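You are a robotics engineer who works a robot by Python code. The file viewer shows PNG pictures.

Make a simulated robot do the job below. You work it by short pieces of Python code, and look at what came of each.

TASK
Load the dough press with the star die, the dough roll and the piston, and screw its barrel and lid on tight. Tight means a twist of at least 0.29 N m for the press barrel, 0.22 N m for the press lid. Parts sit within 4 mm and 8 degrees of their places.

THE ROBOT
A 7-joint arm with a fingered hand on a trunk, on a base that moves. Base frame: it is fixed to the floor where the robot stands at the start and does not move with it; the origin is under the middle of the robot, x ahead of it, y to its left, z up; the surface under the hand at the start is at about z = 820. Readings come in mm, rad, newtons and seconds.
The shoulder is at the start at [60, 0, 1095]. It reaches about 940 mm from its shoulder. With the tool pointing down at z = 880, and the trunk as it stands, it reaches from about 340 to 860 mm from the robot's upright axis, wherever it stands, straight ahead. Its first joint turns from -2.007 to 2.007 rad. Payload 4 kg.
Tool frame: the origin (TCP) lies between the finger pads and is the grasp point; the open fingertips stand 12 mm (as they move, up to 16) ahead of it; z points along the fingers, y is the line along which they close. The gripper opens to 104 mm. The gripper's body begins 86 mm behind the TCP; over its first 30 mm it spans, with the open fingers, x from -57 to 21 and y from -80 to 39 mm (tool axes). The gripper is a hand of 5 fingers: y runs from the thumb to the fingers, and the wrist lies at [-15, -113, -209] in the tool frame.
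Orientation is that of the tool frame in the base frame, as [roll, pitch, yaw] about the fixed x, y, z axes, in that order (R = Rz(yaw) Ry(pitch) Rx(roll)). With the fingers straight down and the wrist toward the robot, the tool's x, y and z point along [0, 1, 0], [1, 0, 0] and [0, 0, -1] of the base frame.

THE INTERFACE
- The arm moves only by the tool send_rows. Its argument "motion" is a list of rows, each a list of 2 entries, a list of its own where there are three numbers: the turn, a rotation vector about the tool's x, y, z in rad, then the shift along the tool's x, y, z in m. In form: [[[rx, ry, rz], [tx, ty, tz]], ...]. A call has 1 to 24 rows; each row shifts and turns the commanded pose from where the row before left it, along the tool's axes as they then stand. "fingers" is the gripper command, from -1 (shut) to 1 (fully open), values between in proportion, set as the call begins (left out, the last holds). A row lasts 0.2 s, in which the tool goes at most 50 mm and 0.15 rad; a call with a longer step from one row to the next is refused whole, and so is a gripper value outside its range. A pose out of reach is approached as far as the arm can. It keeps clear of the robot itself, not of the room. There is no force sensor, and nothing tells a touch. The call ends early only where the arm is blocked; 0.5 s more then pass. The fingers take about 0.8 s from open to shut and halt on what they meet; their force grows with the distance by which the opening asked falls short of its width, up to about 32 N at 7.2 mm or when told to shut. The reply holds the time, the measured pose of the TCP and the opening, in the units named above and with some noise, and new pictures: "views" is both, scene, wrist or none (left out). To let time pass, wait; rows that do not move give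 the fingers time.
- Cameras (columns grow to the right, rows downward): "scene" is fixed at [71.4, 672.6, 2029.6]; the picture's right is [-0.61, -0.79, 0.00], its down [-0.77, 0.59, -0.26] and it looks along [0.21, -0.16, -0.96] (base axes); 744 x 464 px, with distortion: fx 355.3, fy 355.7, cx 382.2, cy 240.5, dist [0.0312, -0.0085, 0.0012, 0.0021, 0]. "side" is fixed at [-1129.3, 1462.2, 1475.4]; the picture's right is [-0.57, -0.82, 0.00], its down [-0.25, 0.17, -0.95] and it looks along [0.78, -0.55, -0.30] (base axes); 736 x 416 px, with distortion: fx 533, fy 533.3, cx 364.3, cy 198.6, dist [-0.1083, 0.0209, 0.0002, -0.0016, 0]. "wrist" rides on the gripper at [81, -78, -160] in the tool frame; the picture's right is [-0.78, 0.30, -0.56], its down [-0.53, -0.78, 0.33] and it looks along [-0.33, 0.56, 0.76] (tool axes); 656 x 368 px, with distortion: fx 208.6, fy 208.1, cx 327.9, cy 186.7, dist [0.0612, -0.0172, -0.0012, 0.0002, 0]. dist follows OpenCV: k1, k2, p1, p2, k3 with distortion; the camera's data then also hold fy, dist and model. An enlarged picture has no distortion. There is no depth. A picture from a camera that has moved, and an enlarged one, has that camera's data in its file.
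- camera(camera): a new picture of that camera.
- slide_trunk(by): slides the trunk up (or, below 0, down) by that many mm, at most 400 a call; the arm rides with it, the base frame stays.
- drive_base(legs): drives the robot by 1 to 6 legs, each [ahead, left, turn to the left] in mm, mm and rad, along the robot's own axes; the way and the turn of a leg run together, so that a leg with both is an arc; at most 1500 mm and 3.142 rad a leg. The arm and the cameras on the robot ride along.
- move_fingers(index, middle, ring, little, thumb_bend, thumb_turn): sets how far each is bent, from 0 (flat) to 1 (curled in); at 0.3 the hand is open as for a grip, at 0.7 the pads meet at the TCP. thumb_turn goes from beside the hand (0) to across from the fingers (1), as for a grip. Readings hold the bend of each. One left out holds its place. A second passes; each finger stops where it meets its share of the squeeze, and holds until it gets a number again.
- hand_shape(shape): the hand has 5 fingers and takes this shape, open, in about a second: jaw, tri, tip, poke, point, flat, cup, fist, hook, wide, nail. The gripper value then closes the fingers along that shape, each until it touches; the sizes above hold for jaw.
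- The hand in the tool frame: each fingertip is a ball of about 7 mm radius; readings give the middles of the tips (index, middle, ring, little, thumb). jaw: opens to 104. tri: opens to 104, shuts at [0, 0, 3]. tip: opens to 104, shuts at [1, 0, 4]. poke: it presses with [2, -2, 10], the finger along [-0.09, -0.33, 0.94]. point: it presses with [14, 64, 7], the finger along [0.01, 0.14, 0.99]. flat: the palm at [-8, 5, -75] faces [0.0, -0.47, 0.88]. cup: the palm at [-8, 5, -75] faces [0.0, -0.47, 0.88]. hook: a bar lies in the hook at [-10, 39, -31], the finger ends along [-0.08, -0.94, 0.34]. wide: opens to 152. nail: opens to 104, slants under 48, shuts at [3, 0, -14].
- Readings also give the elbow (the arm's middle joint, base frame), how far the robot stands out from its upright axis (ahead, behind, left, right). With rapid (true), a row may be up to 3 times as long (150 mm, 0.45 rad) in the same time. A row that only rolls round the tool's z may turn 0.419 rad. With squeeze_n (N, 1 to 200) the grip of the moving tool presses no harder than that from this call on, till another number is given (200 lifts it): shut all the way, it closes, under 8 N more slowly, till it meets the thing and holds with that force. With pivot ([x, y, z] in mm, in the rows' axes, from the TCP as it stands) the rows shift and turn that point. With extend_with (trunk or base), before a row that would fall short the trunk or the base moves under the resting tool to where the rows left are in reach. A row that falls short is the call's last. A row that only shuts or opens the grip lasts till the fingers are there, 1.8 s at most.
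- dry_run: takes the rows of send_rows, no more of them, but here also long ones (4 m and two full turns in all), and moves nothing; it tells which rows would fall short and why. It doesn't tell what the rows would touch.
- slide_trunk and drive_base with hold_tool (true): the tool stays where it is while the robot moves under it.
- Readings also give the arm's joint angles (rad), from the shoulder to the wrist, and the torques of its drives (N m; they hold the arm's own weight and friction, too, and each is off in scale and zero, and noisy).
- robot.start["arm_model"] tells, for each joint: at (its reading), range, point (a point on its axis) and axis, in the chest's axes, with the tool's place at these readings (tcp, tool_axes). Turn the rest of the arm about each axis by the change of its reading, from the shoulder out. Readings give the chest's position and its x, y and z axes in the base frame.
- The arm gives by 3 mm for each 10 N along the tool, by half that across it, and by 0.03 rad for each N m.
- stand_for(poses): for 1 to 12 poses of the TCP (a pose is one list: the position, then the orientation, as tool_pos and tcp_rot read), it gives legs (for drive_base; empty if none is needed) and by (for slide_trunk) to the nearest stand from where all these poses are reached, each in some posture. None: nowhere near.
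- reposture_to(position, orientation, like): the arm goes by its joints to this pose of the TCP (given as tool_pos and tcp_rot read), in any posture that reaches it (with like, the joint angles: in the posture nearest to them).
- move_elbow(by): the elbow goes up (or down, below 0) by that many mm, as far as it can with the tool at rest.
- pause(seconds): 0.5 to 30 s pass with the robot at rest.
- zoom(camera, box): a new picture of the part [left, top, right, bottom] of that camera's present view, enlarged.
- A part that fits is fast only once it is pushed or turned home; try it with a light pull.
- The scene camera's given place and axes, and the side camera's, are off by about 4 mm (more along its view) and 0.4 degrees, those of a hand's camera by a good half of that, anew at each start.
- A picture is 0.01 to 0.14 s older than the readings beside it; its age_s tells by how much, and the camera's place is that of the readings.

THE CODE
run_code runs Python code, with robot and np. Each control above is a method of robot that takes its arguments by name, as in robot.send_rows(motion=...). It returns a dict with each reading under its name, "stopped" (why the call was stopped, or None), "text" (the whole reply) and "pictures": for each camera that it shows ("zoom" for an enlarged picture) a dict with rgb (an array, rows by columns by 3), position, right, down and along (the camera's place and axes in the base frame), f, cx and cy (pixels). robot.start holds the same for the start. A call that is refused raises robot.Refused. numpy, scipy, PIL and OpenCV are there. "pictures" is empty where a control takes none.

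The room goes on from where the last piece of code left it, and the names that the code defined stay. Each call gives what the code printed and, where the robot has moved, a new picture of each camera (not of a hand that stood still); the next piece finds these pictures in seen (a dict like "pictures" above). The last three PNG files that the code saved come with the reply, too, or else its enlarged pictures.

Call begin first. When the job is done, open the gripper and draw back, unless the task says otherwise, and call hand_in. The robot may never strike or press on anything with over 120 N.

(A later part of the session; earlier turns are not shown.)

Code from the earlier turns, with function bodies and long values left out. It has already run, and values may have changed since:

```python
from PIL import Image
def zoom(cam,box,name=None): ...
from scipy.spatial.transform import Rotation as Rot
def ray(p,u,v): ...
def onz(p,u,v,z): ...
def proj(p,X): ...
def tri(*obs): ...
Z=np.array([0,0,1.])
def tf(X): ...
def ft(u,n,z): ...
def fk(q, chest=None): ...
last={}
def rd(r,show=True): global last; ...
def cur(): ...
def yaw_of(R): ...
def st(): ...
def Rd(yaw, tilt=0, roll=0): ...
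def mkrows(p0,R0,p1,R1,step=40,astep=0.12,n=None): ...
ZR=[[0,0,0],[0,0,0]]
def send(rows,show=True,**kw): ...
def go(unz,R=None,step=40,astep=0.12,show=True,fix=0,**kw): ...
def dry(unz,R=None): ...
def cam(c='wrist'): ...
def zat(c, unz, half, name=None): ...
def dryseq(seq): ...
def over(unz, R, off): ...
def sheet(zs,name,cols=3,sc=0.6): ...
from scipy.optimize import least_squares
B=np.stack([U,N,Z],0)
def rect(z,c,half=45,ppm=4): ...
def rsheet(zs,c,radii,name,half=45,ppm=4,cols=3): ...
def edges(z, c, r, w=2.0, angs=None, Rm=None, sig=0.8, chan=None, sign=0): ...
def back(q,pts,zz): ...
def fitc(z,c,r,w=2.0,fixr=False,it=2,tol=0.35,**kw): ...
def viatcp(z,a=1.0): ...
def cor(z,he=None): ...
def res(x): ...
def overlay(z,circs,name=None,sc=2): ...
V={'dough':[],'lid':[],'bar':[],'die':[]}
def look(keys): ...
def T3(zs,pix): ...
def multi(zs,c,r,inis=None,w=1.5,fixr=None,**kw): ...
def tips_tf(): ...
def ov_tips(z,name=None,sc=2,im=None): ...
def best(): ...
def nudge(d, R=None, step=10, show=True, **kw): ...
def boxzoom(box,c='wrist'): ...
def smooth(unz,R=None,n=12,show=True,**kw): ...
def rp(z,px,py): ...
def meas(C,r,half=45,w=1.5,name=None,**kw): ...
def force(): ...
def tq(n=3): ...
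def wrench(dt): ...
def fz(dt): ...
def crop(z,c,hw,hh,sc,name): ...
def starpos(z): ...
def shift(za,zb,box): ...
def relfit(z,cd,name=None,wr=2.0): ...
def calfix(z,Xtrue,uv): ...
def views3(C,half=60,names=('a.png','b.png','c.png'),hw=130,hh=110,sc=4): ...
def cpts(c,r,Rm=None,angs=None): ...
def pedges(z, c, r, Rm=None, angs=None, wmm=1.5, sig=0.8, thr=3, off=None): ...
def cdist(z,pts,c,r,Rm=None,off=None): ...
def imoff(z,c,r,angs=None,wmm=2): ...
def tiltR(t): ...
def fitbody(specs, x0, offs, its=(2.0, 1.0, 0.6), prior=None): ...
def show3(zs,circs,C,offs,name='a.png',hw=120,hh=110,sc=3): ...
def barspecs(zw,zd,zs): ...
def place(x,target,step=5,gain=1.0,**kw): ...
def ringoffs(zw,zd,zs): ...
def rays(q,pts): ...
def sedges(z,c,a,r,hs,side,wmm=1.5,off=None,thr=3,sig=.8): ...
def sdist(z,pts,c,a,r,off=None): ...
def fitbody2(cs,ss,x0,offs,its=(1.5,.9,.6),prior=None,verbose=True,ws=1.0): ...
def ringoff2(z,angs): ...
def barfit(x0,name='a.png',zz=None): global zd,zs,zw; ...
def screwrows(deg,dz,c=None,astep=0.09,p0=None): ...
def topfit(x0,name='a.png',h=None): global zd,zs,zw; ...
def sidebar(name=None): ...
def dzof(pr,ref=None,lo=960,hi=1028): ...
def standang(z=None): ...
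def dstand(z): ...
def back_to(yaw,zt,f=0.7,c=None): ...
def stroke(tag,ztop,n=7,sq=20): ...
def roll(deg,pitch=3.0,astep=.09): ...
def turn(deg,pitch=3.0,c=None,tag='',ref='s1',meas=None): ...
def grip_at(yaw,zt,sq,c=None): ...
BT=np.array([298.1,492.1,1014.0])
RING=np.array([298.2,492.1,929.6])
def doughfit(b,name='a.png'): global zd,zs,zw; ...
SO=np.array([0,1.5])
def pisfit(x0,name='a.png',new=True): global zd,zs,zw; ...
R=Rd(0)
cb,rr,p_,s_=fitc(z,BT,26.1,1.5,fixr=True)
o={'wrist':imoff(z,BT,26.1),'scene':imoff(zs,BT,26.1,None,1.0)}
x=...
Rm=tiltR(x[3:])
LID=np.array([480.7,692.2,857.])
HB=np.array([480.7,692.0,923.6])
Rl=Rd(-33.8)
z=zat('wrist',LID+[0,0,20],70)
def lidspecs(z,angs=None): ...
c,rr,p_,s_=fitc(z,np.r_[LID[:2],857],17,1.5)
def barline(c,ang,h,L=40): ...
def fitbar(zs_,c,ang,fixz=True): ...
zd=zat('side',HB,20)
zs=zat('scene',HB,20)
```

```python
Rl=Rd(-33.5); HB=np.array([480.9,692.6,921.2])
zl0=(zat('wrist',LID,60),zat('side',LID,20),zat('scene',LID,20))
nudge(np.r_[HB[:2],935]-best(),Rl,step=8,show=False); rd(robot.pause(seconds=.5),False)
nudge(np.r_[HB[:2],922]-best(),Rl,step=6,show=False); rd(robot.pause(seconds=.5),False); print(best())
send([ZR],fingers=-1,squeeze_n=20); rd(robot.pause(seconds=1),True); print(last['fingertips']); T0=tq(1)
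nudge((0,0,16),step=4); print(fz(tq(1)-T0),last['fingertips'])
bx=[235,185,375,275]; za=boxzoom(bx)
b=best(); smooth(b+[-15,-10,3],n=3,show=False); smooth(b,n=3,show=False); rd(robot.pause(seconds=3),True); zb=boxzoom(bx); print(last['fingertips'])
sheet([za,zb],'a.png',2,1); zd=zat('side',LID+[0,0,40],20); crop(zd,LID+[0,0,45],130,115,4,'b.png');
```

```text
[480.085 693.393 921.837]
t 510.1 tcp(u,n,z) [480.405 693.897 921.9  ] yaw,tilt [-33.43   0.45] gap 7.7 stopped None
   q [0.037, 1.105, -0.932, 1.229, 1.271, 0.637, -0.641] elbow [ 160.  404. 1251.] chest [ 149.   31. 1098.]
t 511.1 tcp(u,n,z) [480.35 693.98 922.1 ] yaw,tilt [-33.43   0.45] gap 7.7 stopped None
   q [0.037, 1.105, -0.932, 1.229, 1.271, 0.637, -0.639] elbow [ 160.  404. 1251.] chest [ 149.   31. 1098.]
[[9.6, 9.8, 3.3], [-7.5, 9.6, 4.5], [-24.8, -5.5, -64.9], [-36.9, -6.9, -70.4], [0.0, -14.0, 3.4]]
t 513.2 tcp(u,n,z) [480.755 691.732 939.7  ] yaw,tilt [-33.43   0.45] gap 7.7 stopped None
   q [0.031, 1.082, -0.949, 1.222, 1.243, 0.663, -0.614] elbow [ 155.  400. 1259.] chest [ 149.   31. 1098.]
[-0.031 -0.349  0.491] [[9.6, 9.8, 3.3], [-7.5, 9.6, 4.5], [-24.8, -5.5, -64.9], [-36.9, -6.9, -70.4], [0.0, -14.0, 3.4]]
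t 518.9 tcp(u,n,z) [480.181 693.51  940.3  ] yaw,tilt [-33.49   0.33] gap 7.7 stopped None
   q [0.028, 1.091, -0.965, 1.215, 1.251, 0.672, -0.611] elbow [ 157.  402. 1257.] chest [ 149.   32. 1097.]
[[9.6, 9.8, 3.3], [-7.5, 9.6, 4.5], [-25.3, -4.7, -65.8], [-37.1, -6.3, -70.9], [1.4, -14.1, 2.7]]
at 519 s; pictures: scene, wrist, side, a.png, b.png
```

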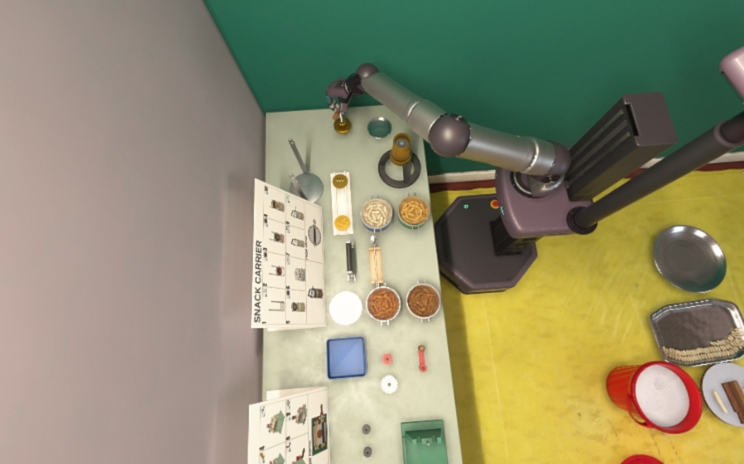

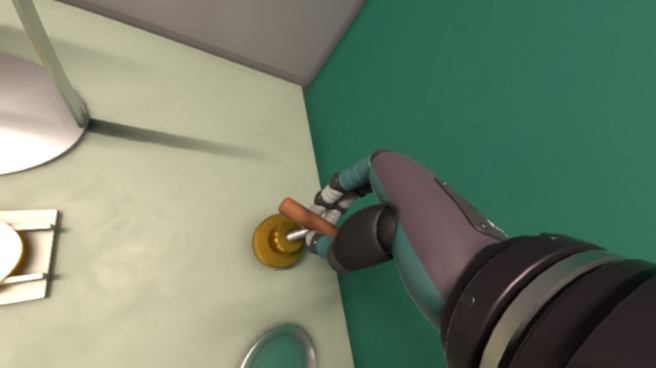

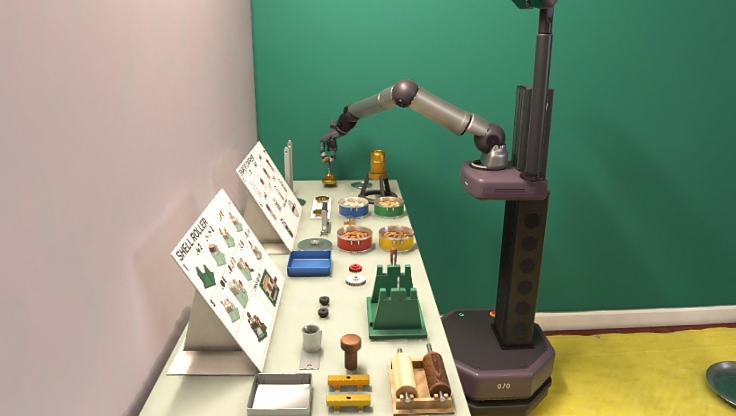

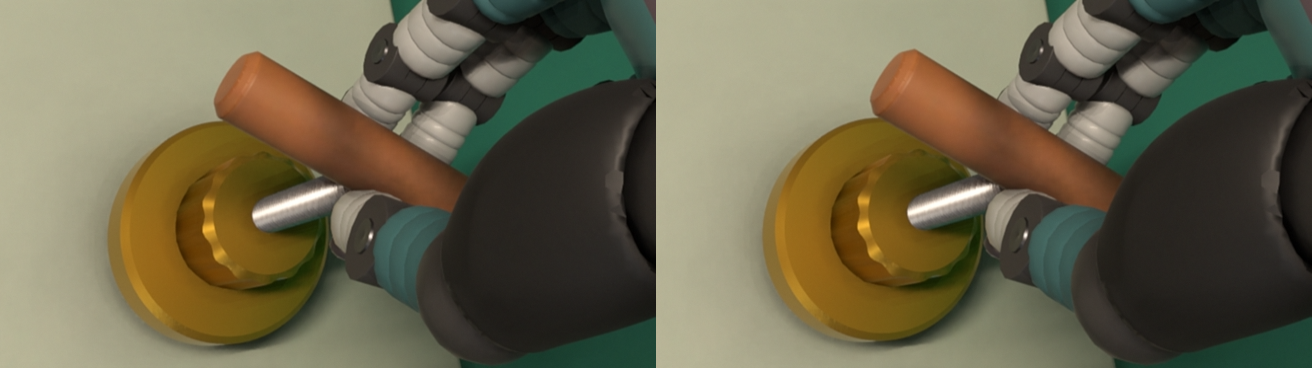

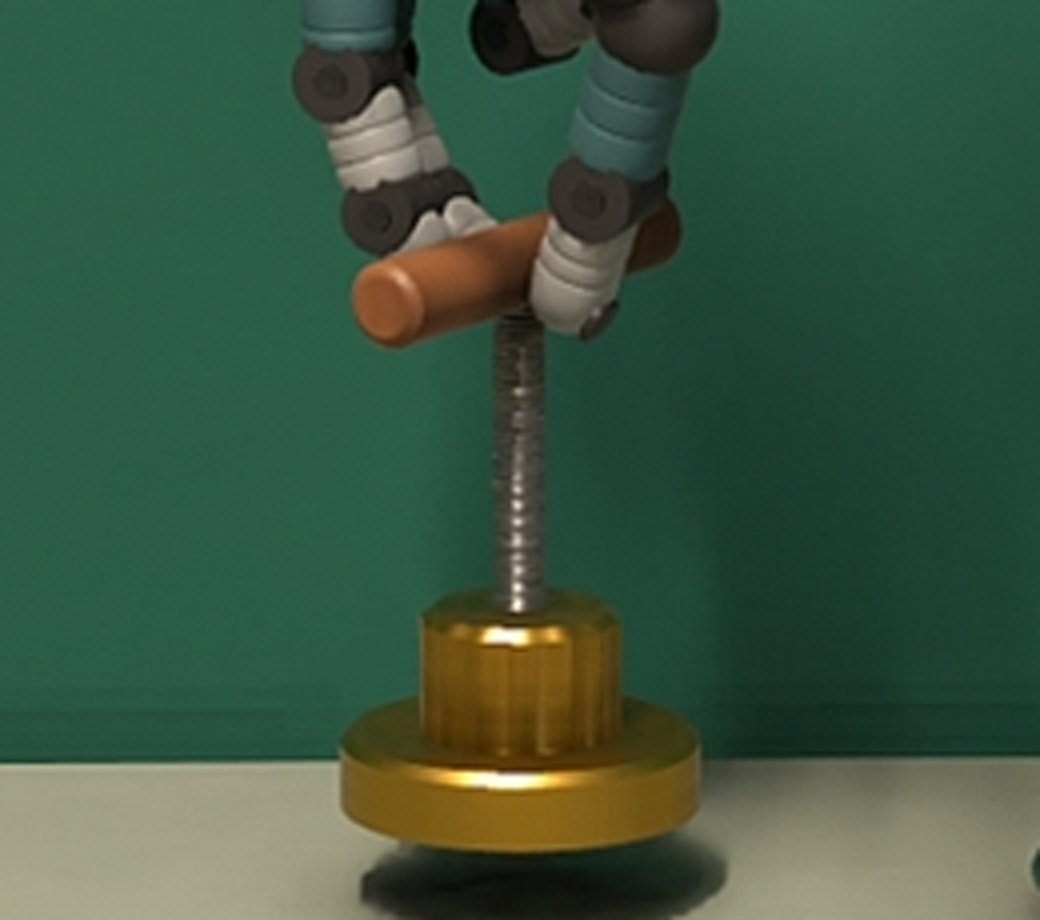

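```python
smooth((460,670,1040),Rl,n=8,show=False)
r=rd(robot.slide_trunk(by=100))
smooth((298.1,492.1,1135),Rd(45),n=18); rd(robot.pause(seconds=.7),False); b=best(); print(b,last['fingertips'])
print(robot.dry_run(motion=roll(-190,astep=.15))['text'][:200])
zw,zd,zs=views3((298,492,1045),60,('a.png','b.png','c.png'),hw=110,hh=110,sc=4)
```

```text
t 522.7 tcp(u,n,z) [ 461.489  670.997 1138.8  ] yaw,tilt [-33.6    0.15] gap 7.7 stopped None
   q [-0.073, 0.93, -1.101, 1.264, 1.115, 0.819, -0.518] elbow [ 130.  368. 1406.] chest [ 149.   32. 1196.]
t 527.5 tcp(u,n,z) [ 298.585  491.9   1134.5  ] yaw,tilt [45.08  0.18] gap 7.7 stopped None
   q [-0.002, 0.419, -0.787, 1.801, 1.023, 1.237, -1.983] elbow [ 151.  235. 1513.] chest [ 150.   31. 1196.]
[ 298.078  491.841 1134.657] [[9.6, 9.8, 3.3], [-7.5, 9.6, 4.5], [-25.3, -4.7, -65.8], [-37.1, -6.3, -70.9], [1.4, -14.1, 2.7]]
every row is in reach
fingertips at the last pose, as now bent (base frame): [[529.0, 237.0, 1129.0], [512.0, 237.0, 1129.0], [494.0, 251.0, 1199.0], [482.0, 252.0, 1204.0], [520.0, 261.0, 1130.0]]
at 528 s; pictures: scene, wrist, side, a.png, b.png, c.png
```

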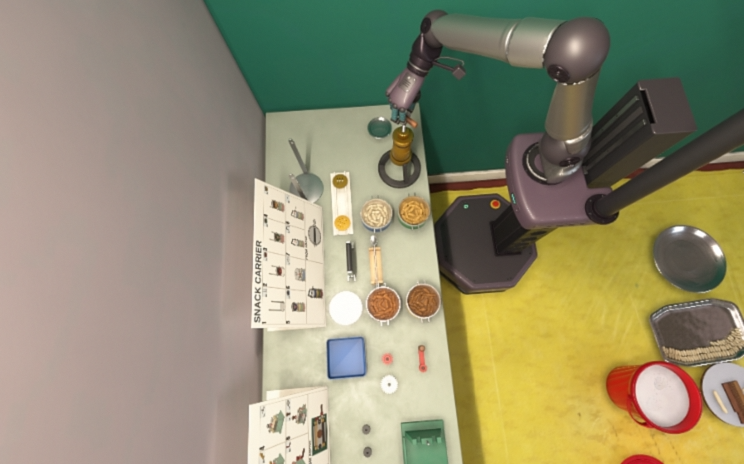

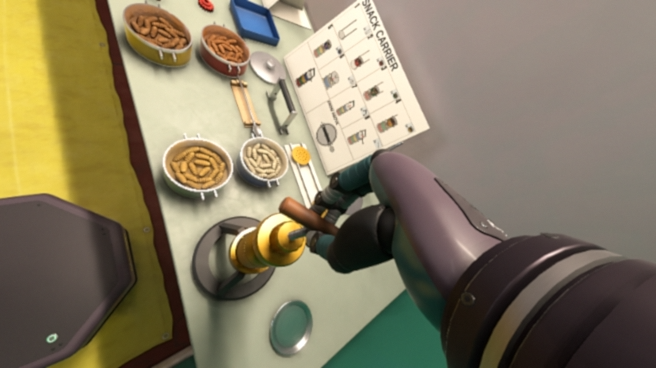

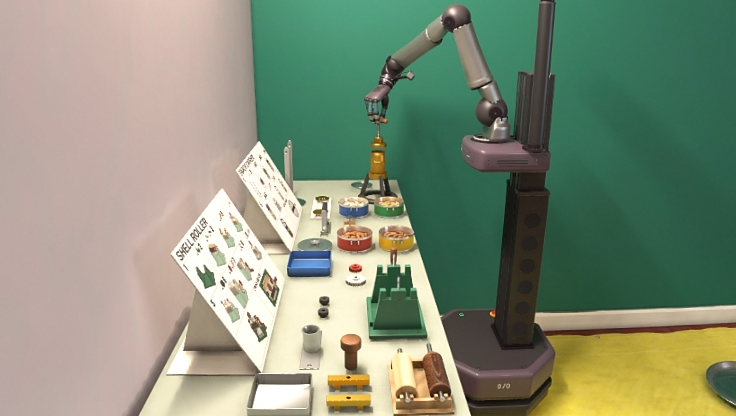

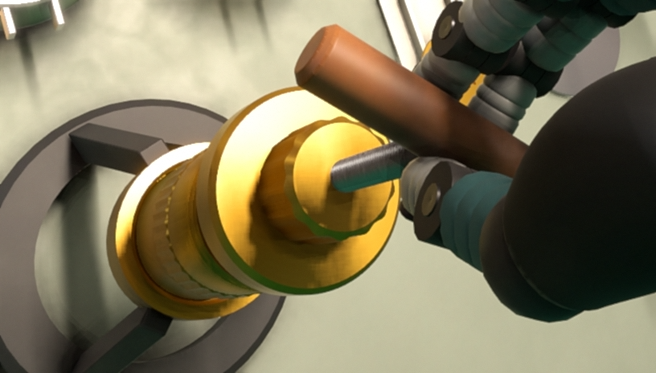

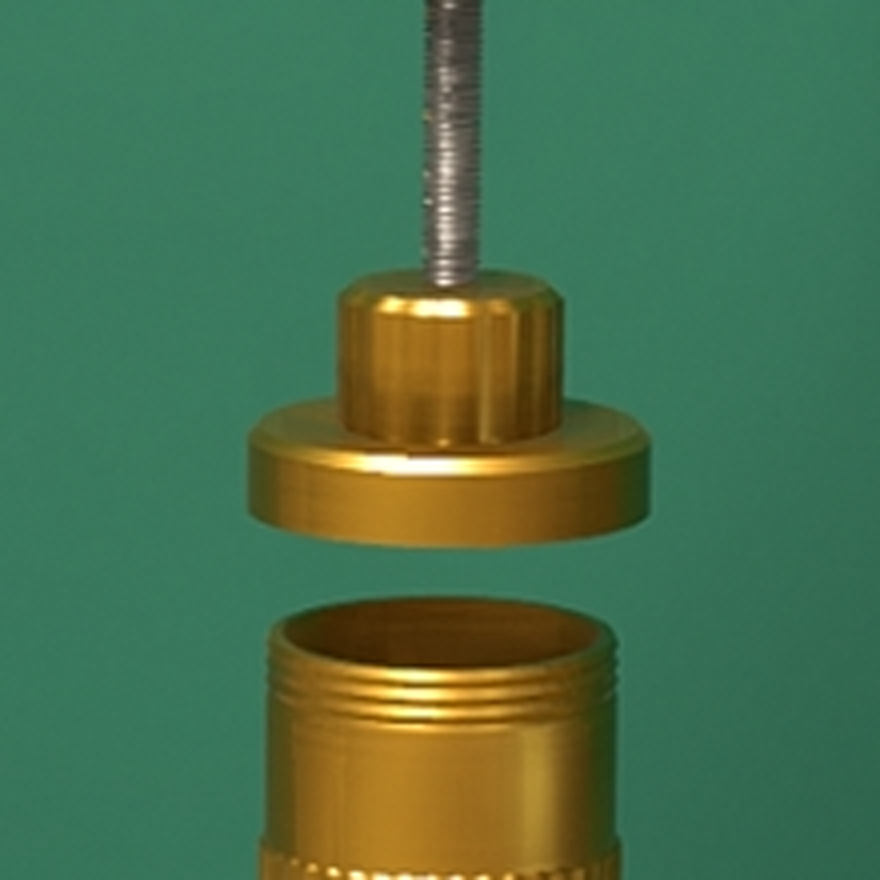

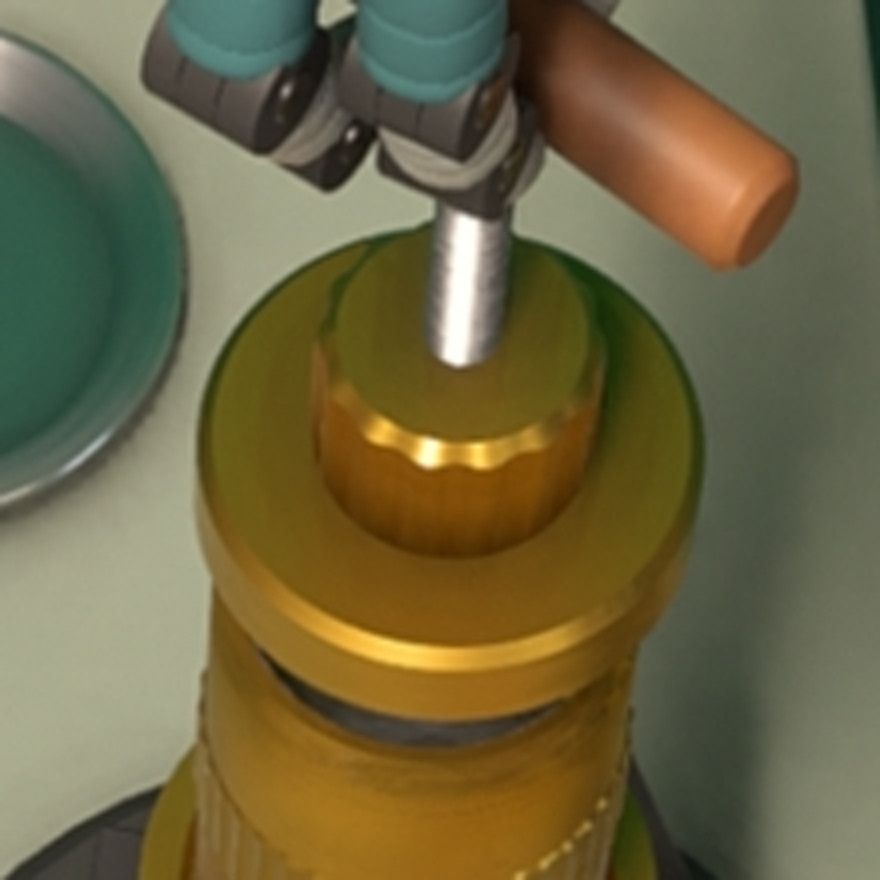

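```python
def lidfit(x0,name='a.png',new=True,usew=True):
    global zw,zd,zs
    C=(298,492,1050)
    if new: zw,zd,zs=views3(C,70,(None,None,None))
    offs={'side':SO,'scene':np.array([-.2,.5])}
    d=tf(zw['position'])-RING; aw=np.degrees(np.arctan2(d[1],d[0]))
    cs=[(zd,0,33.1,np.arange(105,255,3)),(zs,0,33.1,np.arange(115,240,3)),(zs,11.7,33.1,np.r_[-85:-40:3,35:80:3])]
    ss=[(zd,np.arange(1,11,.5),33.1,sd) for sd in (1,-1)]+[(z_,hs_,4.6,sd) for z_,hs_ in ((zd,np.arange(42,88,1.)),(zs,np.arange(42,70,1.))) for sd in (1,-1)]
    if usew:
        offs['wrist']=ringoff2(zw,np.arange(aw-90,aw+90,3))
        cs+=[(zw,0,33.1,np.arange(aw-60,aw+60,3)),(zw,11.7,33.1,np.r_[aw+90:aw+135:3,aw-135:aw-90:3])]; ss+=[(zw,np.arange(42,75,1.),4.6,sd) for sd in (1,-1)]
    x=fitbody2(cs,ss,x0,offs,its=(2,1.0,.6)); Rm=tiltR(x[3:])
    show3((zw,zd,zs),[(BT,26.1,None),(x[:3],33.1,Rm),(x[:3]+Rm[:,2]*11.7,33.1,Rm),(x[:3]+Rm[:,2]*80,4.6,Rm),(RING,37.05,None)],C,offs,name,hw=90,hh=110); return x
x=lidfit([298,491.3,1033.5,0,0],'a.png')
place(x,np.r_[BT[0]-.5,BT[1],1018],step=4,show=False); rd(robot.pause(seconds=.7),False)
x=lidfit([*BT[:2],1018,0,0],'b.png')
```

```text
fit [ 296.174  491.259 1035.408] lean [ 1.565 -0.377] [(50, 0.05), (40, -0.11), (30, -0.05), (39, -0.21), (18, 0.1), (20, -0.04), (2, -0.53), (46, 0.02), (45, -0.08), (25, -0.21), (1, -0.28), (30, 0.13), (28, 0.37)]
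fit [ 298.417  490.746 1017.957] lean [-0.07   0.735] [(50, -0.01), (40, 0.03), (30, 0.01), (34, -0.03), (21, 0.12), (20, -0.02), (12, -0.53), (46, 0.03), (43, -0.03), (23, -0.14), (4, 0.37), (31, 0.21), (32, 0.29)]
at 530 s; pictures: scene, wrist, side, a.png, b.png
```

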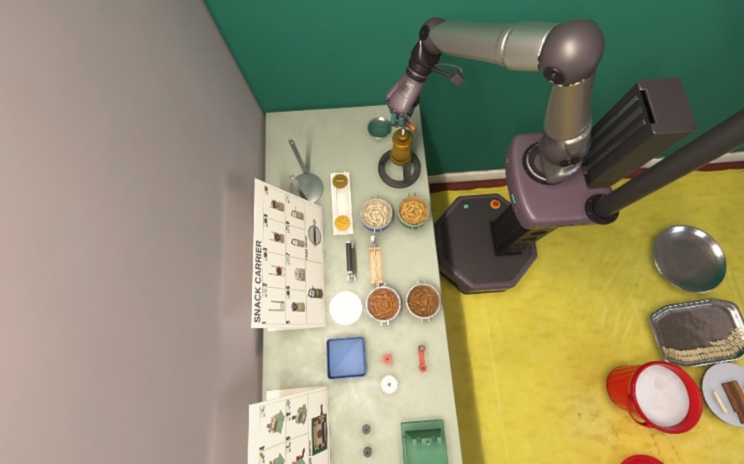

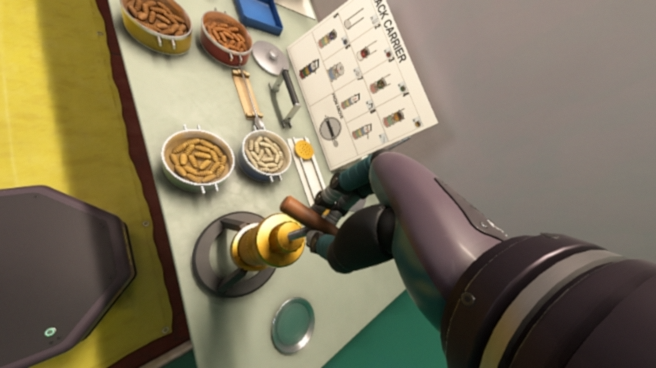

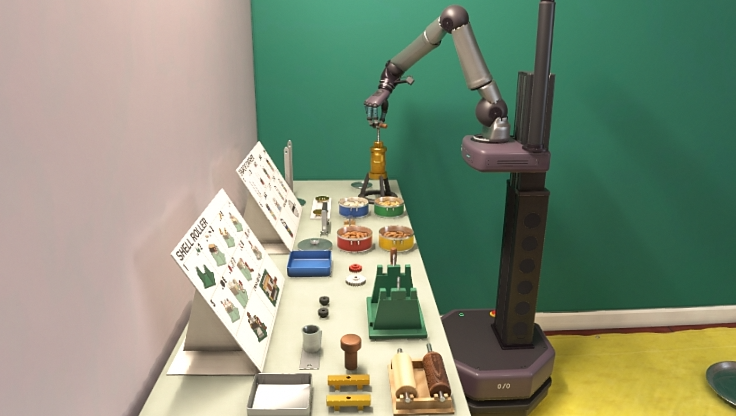

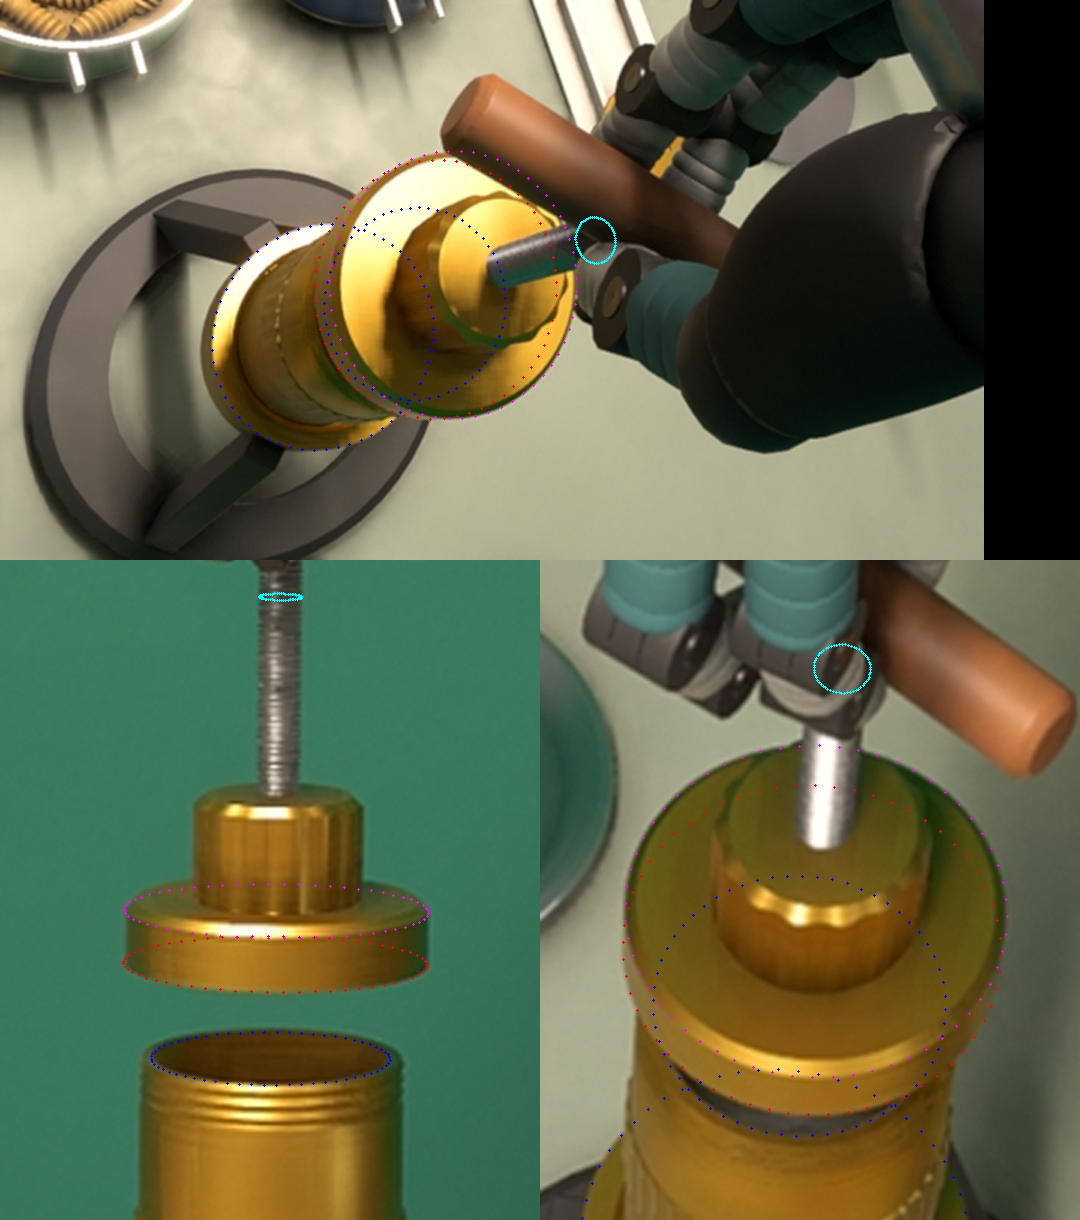

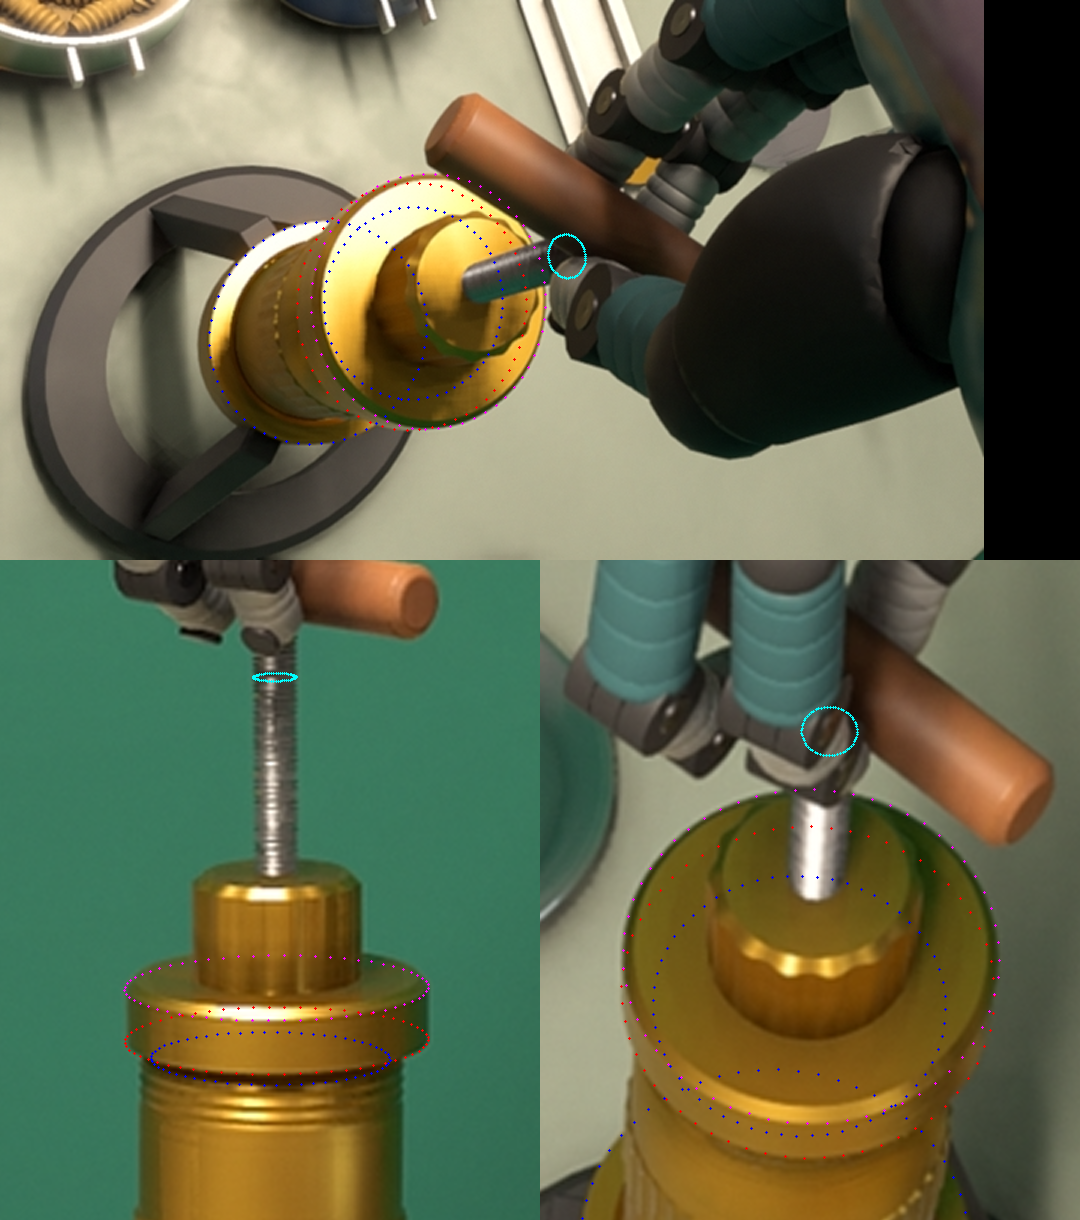

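```python
place(x,np.r_[BT[0]-.2,BT[1],1016.5],step=4,show=False); rd(robot.pause(seconds=.7),False)
x=lidfit([*BT[:2],1016.5,0,0],'a.png')
e=np.r_[BT[:2]-x[:2],-1]; nudge(e*[.8,.8,1],show=False); T0=tq(2); b0=best()
for i in range(8):
    nudge((0,0,-1.5),show=False); F=fz(tq(1)-T0); print(best()-b0,F)
    if F[2]>5: break
x=lidfit([*BT[:2],x[2]-1+(best()-b0)[2],0,0],'b.png')
```

```text
fit [ 297.672  491.859 1016.187] lean [-0.425  0.191] [(49, -0.01), (42, 0.05), (30, 0.0), (34, 0.04), (18, 0.19), (20, -0.01), (17, -0.49), (46, 0.03), (44, -0.03), (18, -0.15), (7, -0.04), (31, 0.17), (31, 0.28)]
[-0.033  0.05  -0.1  ] [ 0.041 -0.835  0.998]
[ 0.175  0.266 -0.179] [-0.073 -0.746  4.379]
[-0.498  0.333 -1.073] [ 0.493 -0.79   6.372]
fit [ 297.926  492.009 1014.496] lean [ 0.122 -0.209] [(42, 0.05), (37, -0.01), (30, -0.01), (34, -0.06), (17, 0.11), (20, -0.02), (17, -0.53), (46, 0.03), (43, -0.03), (19, -0.16), (11, 0.06), (31, 0.15), (31, 0.3)]
at 536 s; pictures: scene, wrist, side, a.png, b.png
```

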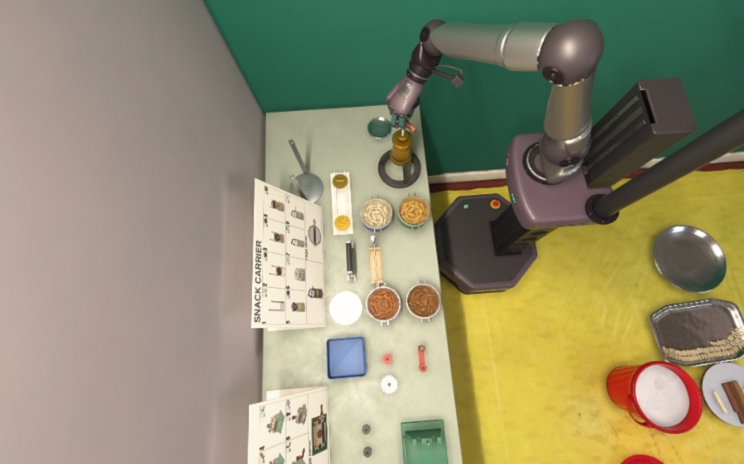

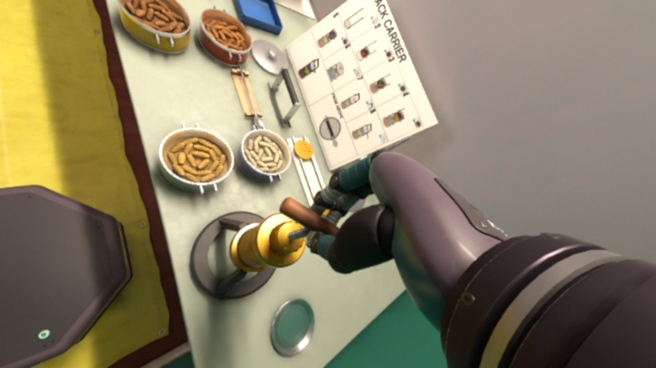

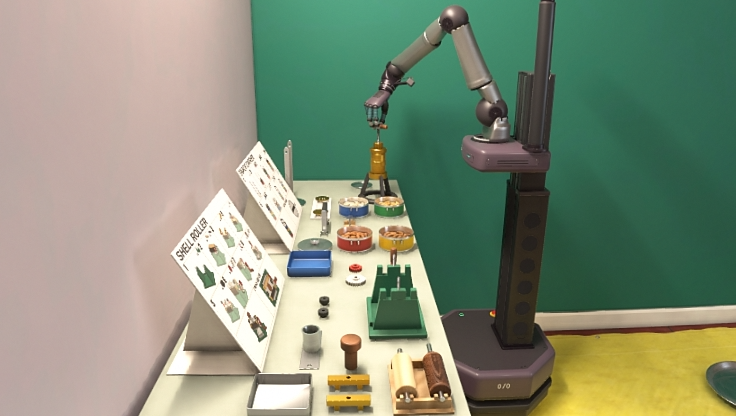

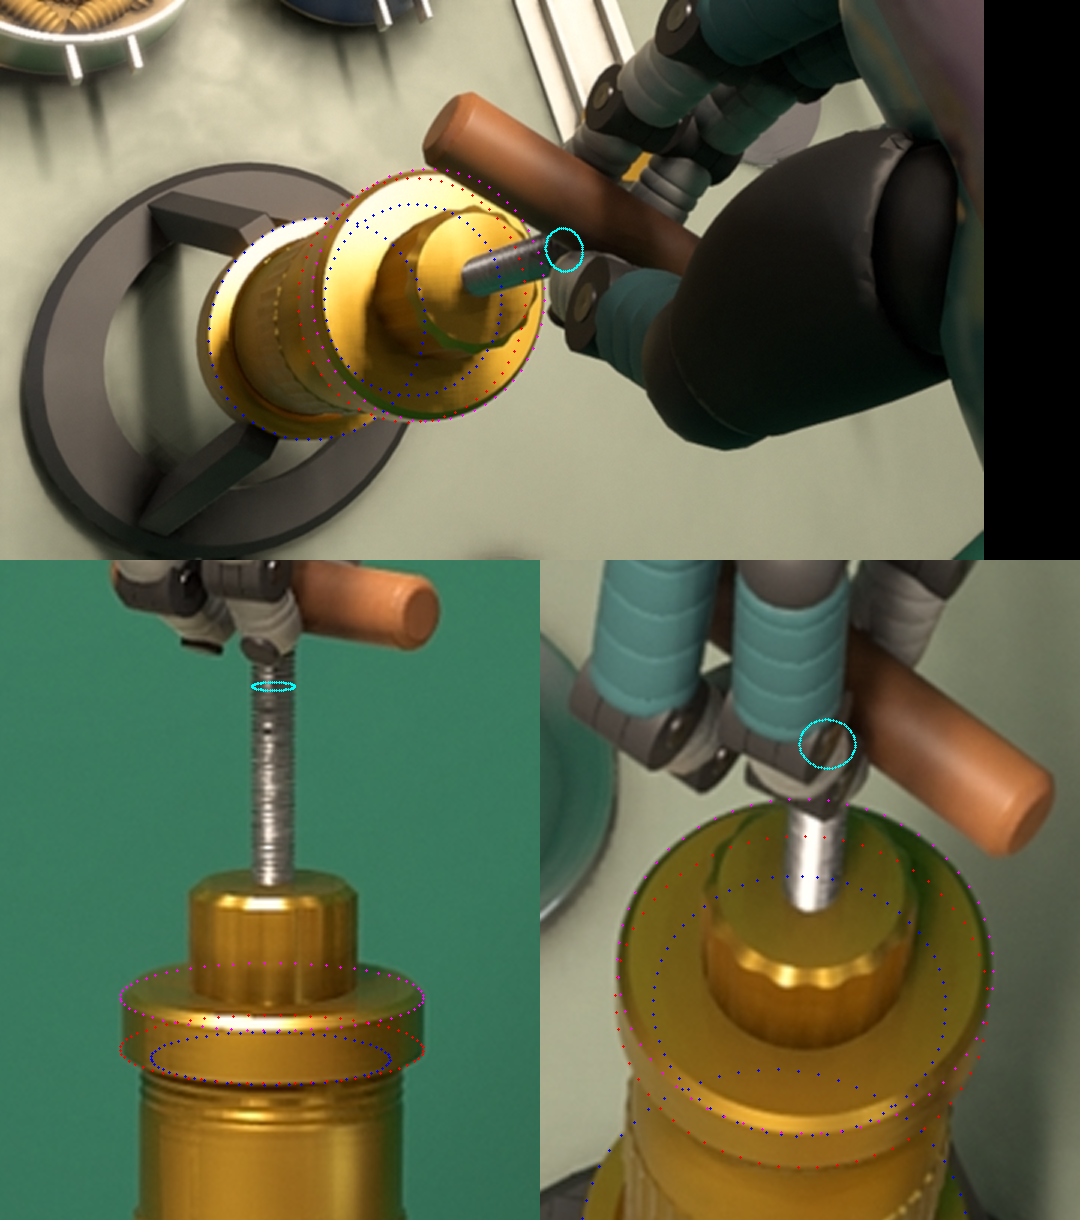

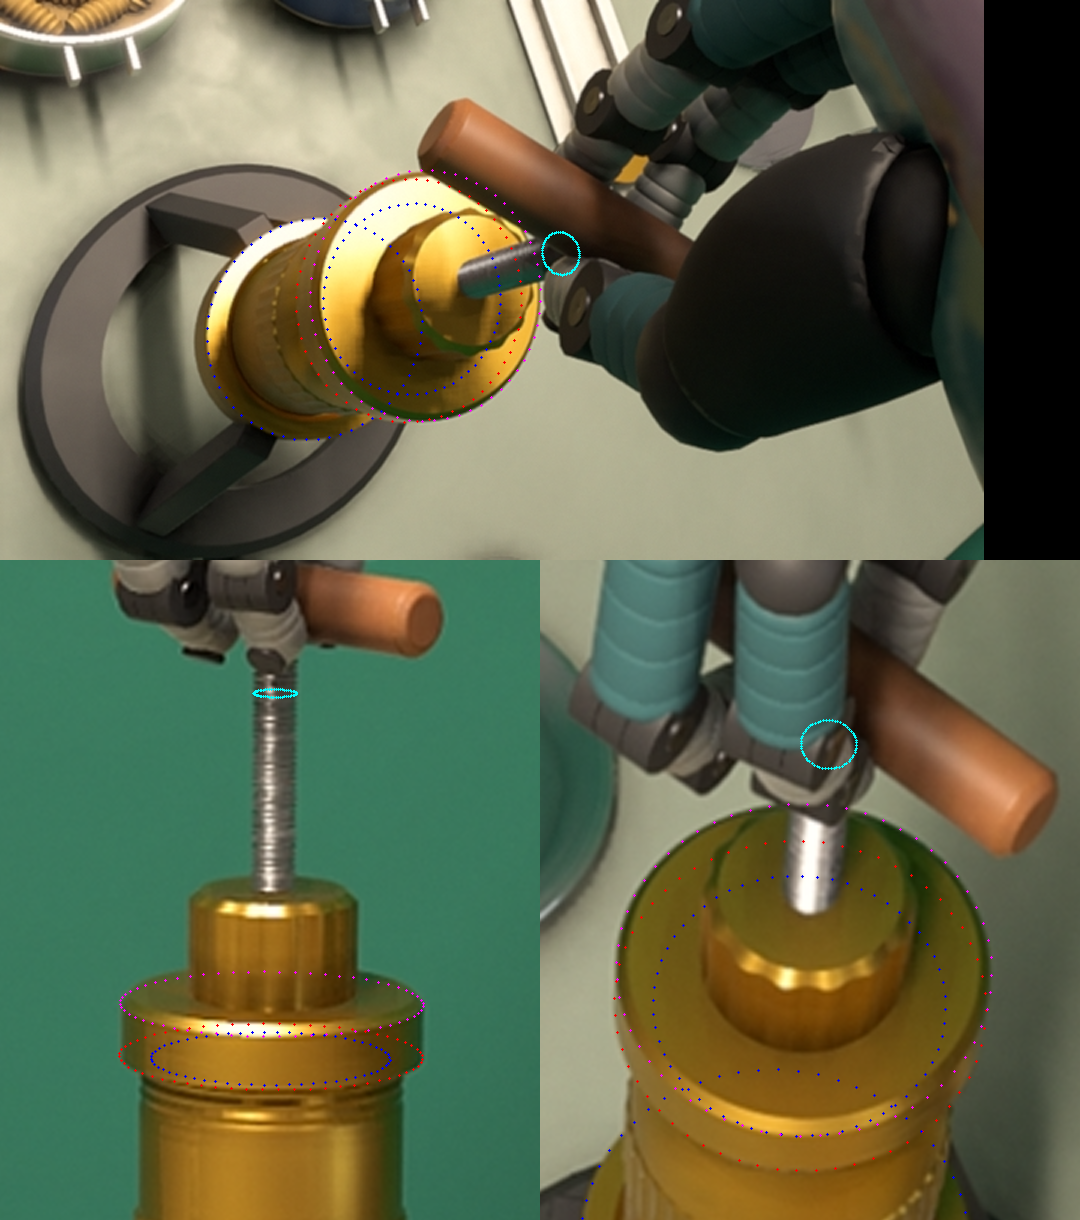

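```python
def rollp(deg,c,pitch=3.0,astep=.09):
    n=max(1,int(np.ceil(abs(np.radians(deg))/astep))); th=-np.radians(deg)/n; c=np.r_[c[:2],0.]
    sh=c-Rot.from_rotvec([0,0,th]).apply(c)+[0,0,-pitch*deg/360/n]
    return [[[0,0,th],(sh/1000).tolist()]]*n
p,R=cur(); b=best(); cax=R.T@((np.r_[BT[:2],b[2]]-b)@B); print(cax)
bx=[245,200,335,270]; za=boxzoom(bx); s1=zat('scene',(298,492,1050),20)
send(rollp(-12,cax)); rd(robot.pause(seconds=.5),False)
zb=boxzoom(bx); s2=zat('scene',(298,492,1050),20)
sheet([za,zb],'a.png',2,1); Image.fromarray(np.hstack([crop(s_,(298,492,1055),70,70,4.5,None) for s_ in (s1,s2)])).save('b.png')
```

```text
[-0.412 -2.192  0.028]
t 537.0 tcp(u,n,z) [ 296.209  493.686 1112.2  ] yaw,tilt [33.37  1.37] gap 7.1 stopped None
   q [-0.047, 0.391, -0.791, 1.915, 1.096, 1.03, -1.908] elbow [ 145.  222. 1515.] chest [ 150.   31. 1196.]
at 538 s; pictures: scene, wrist, side, a.png, b.png
```

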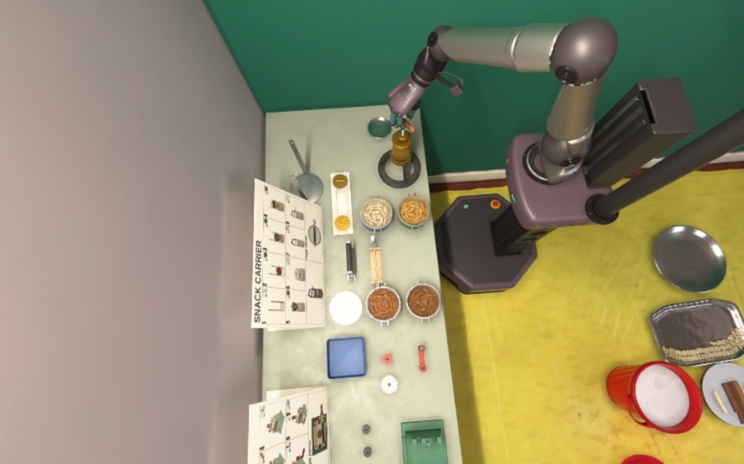

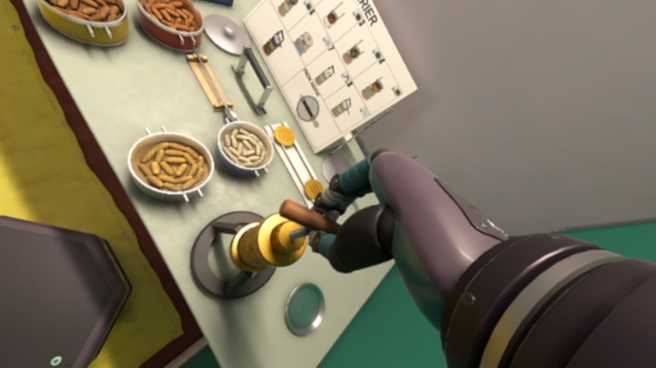

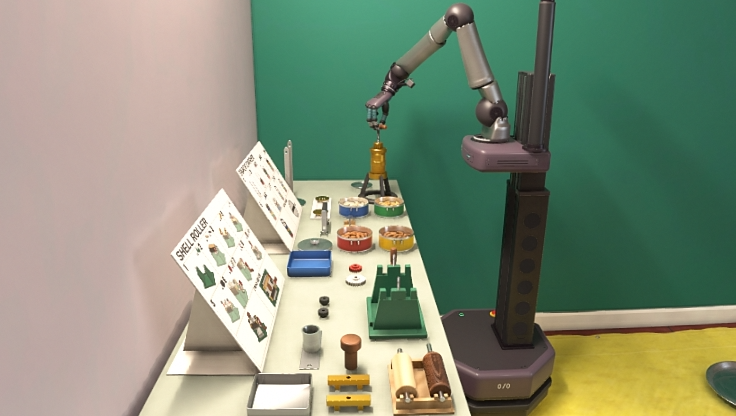

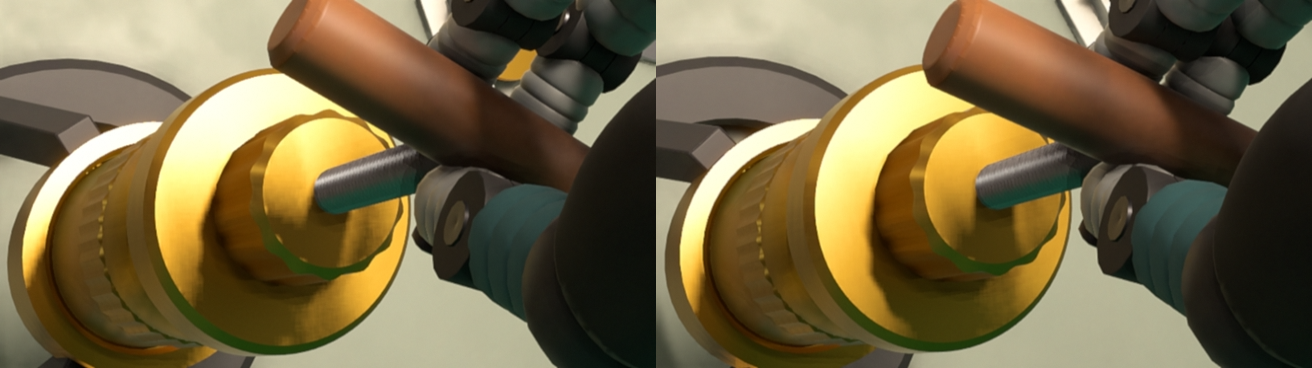

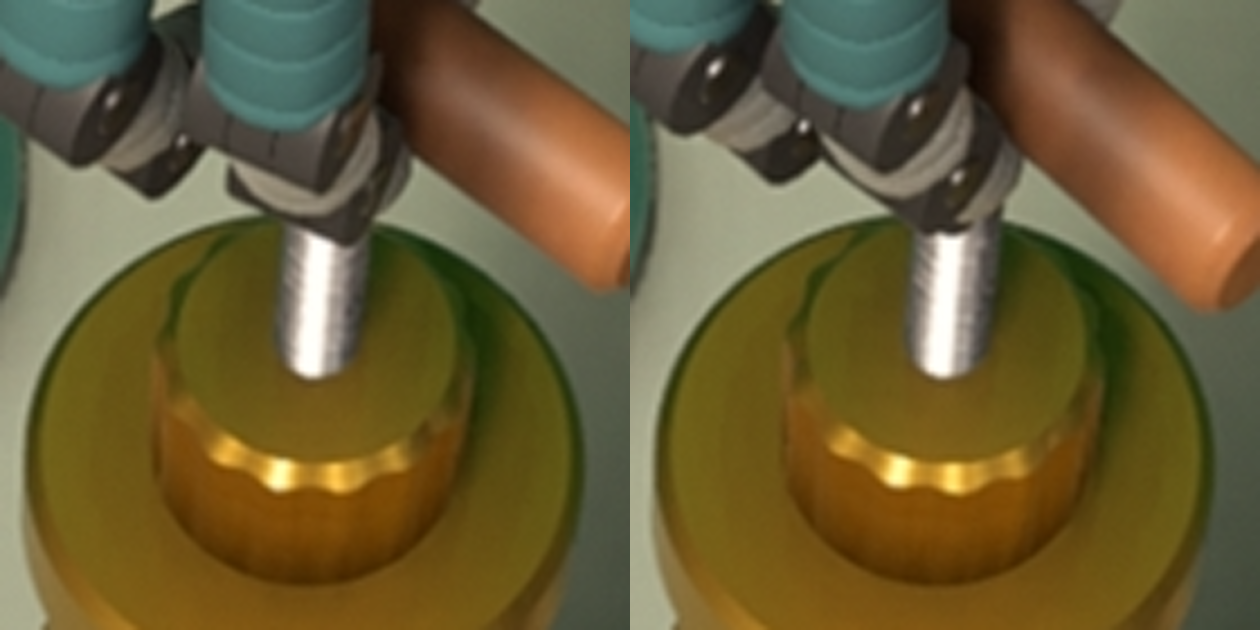

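```python
r=st()
print(last.keys())
print(last['text'])
```

```text
t 537.5 tcp(u,n,z) [ 297.535  492.765 1111.2  ] yaw,tilt [33.14  1.33] gap 5.4 stopped None
   q [-0.047, 0.393, -0.791, 1.916, 1.098, 1.028, -1.908] elbow [ 140.  223. 1517.] chest [ 150.   31. 1196.]
dict_keys(['stopped', 'text', 'time_s', 'tool_pos', 'tcp_rot', 'finger_gap', 'shape', 'bend', 'fingertips', 'joint angles', 'joint torques', 'elbow', 'trunk travel left (down, up)', 'robot x, y, heading', 'stands out', 'chest position', 'chest axes', 'pictures'])
time_s: 537.5
tool_pos: [519.7, 247.5, 1111.2]
tcp_rot: [-3.134, 0.022, 3.137]
finger_gap: 5.4
shape: tri
bend: [0.7, 0.68, 1.0, 1.0, 0.65, 1.0]
fingertips: [[8.7, 8.0, 3.2], [-7.7, 9.0, 3.9], [-25.3, -4.7, -65.8], [-37.1, -6.3, -70.9], [-1.5, -11.7, 1.7]]
joint angles: [-0.047, 0.393, -0.791, 1.916, 1.098, 1.028, -1.908]
joint torques: [-0.09, -12.56, -1.48, -7.91, 1.68, 0.16, -0.02]
elbow: [239.8, 108.7, 1516.6]
trunk travel left (down, up): [-774.0, 216.0]
robot x, y, heading: [142.5, -57.5, 0.991]
stands out: [515.0, 276.0, 276.0, 276.0]
chest position: [142.1, -56.9, 1195.6]
chest axes: [[0.5471, 0.837, -0.0004], [-0.837, 0.5471, 0.0], [0.0002, 0.0004, 1.0]]
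at 538 s; pictures: none, as the robot has not moved
```

```python
zw,zd,zs=views3((298,492,1060),90)
print(robot.start['arm_model'])
```

```text
{'at': [-1.23011, 0.04485, 0.40282, 1.84743, -0.67981, 1.35822, 1.81776], 'range': [[-1.95477, 1.95477], [-0.31416, 2.70526], [-2.56563, 2.56563], [0.03491, 2.6529], [-2.86234, 2.86234], [-2.00713, 2.00713], [-3.00197, 3.00197]], 'point': [[60.0, -0.7, -102.0], [60.0, -0.8, -2.0], [61.5, 3.6, 102.9], [65.2, 13.7, 347.6], [58.0, 119.9, 312.7], [42.8, 345.5, 238.5], [84.9, 345.6, 182.6]], 'axis': [[0.0, 0.0007, -1.0], [-0.9425, 0.3341, 0.0002], [0.0149, 0.0415, 0.999], [-0.9979, -0.0616, 0.0175], [-0.064, 0.948, -0.3118], [-0.7745, -0.2443, -0.5835], [0.6017, 0.0005, -0.7988]], 'slides': [False, False, False, False, False, False, False], 'tcp': [156.2, 360.7, 29.2], 'tool_axes': [[-0.0001, 1.0, 0.0005], [1.0, 0.0001, -0.0002], [-0.0002, 0.0005, -1.0]]}
at 538 s; pictures: a.png, b.png, c.png
```

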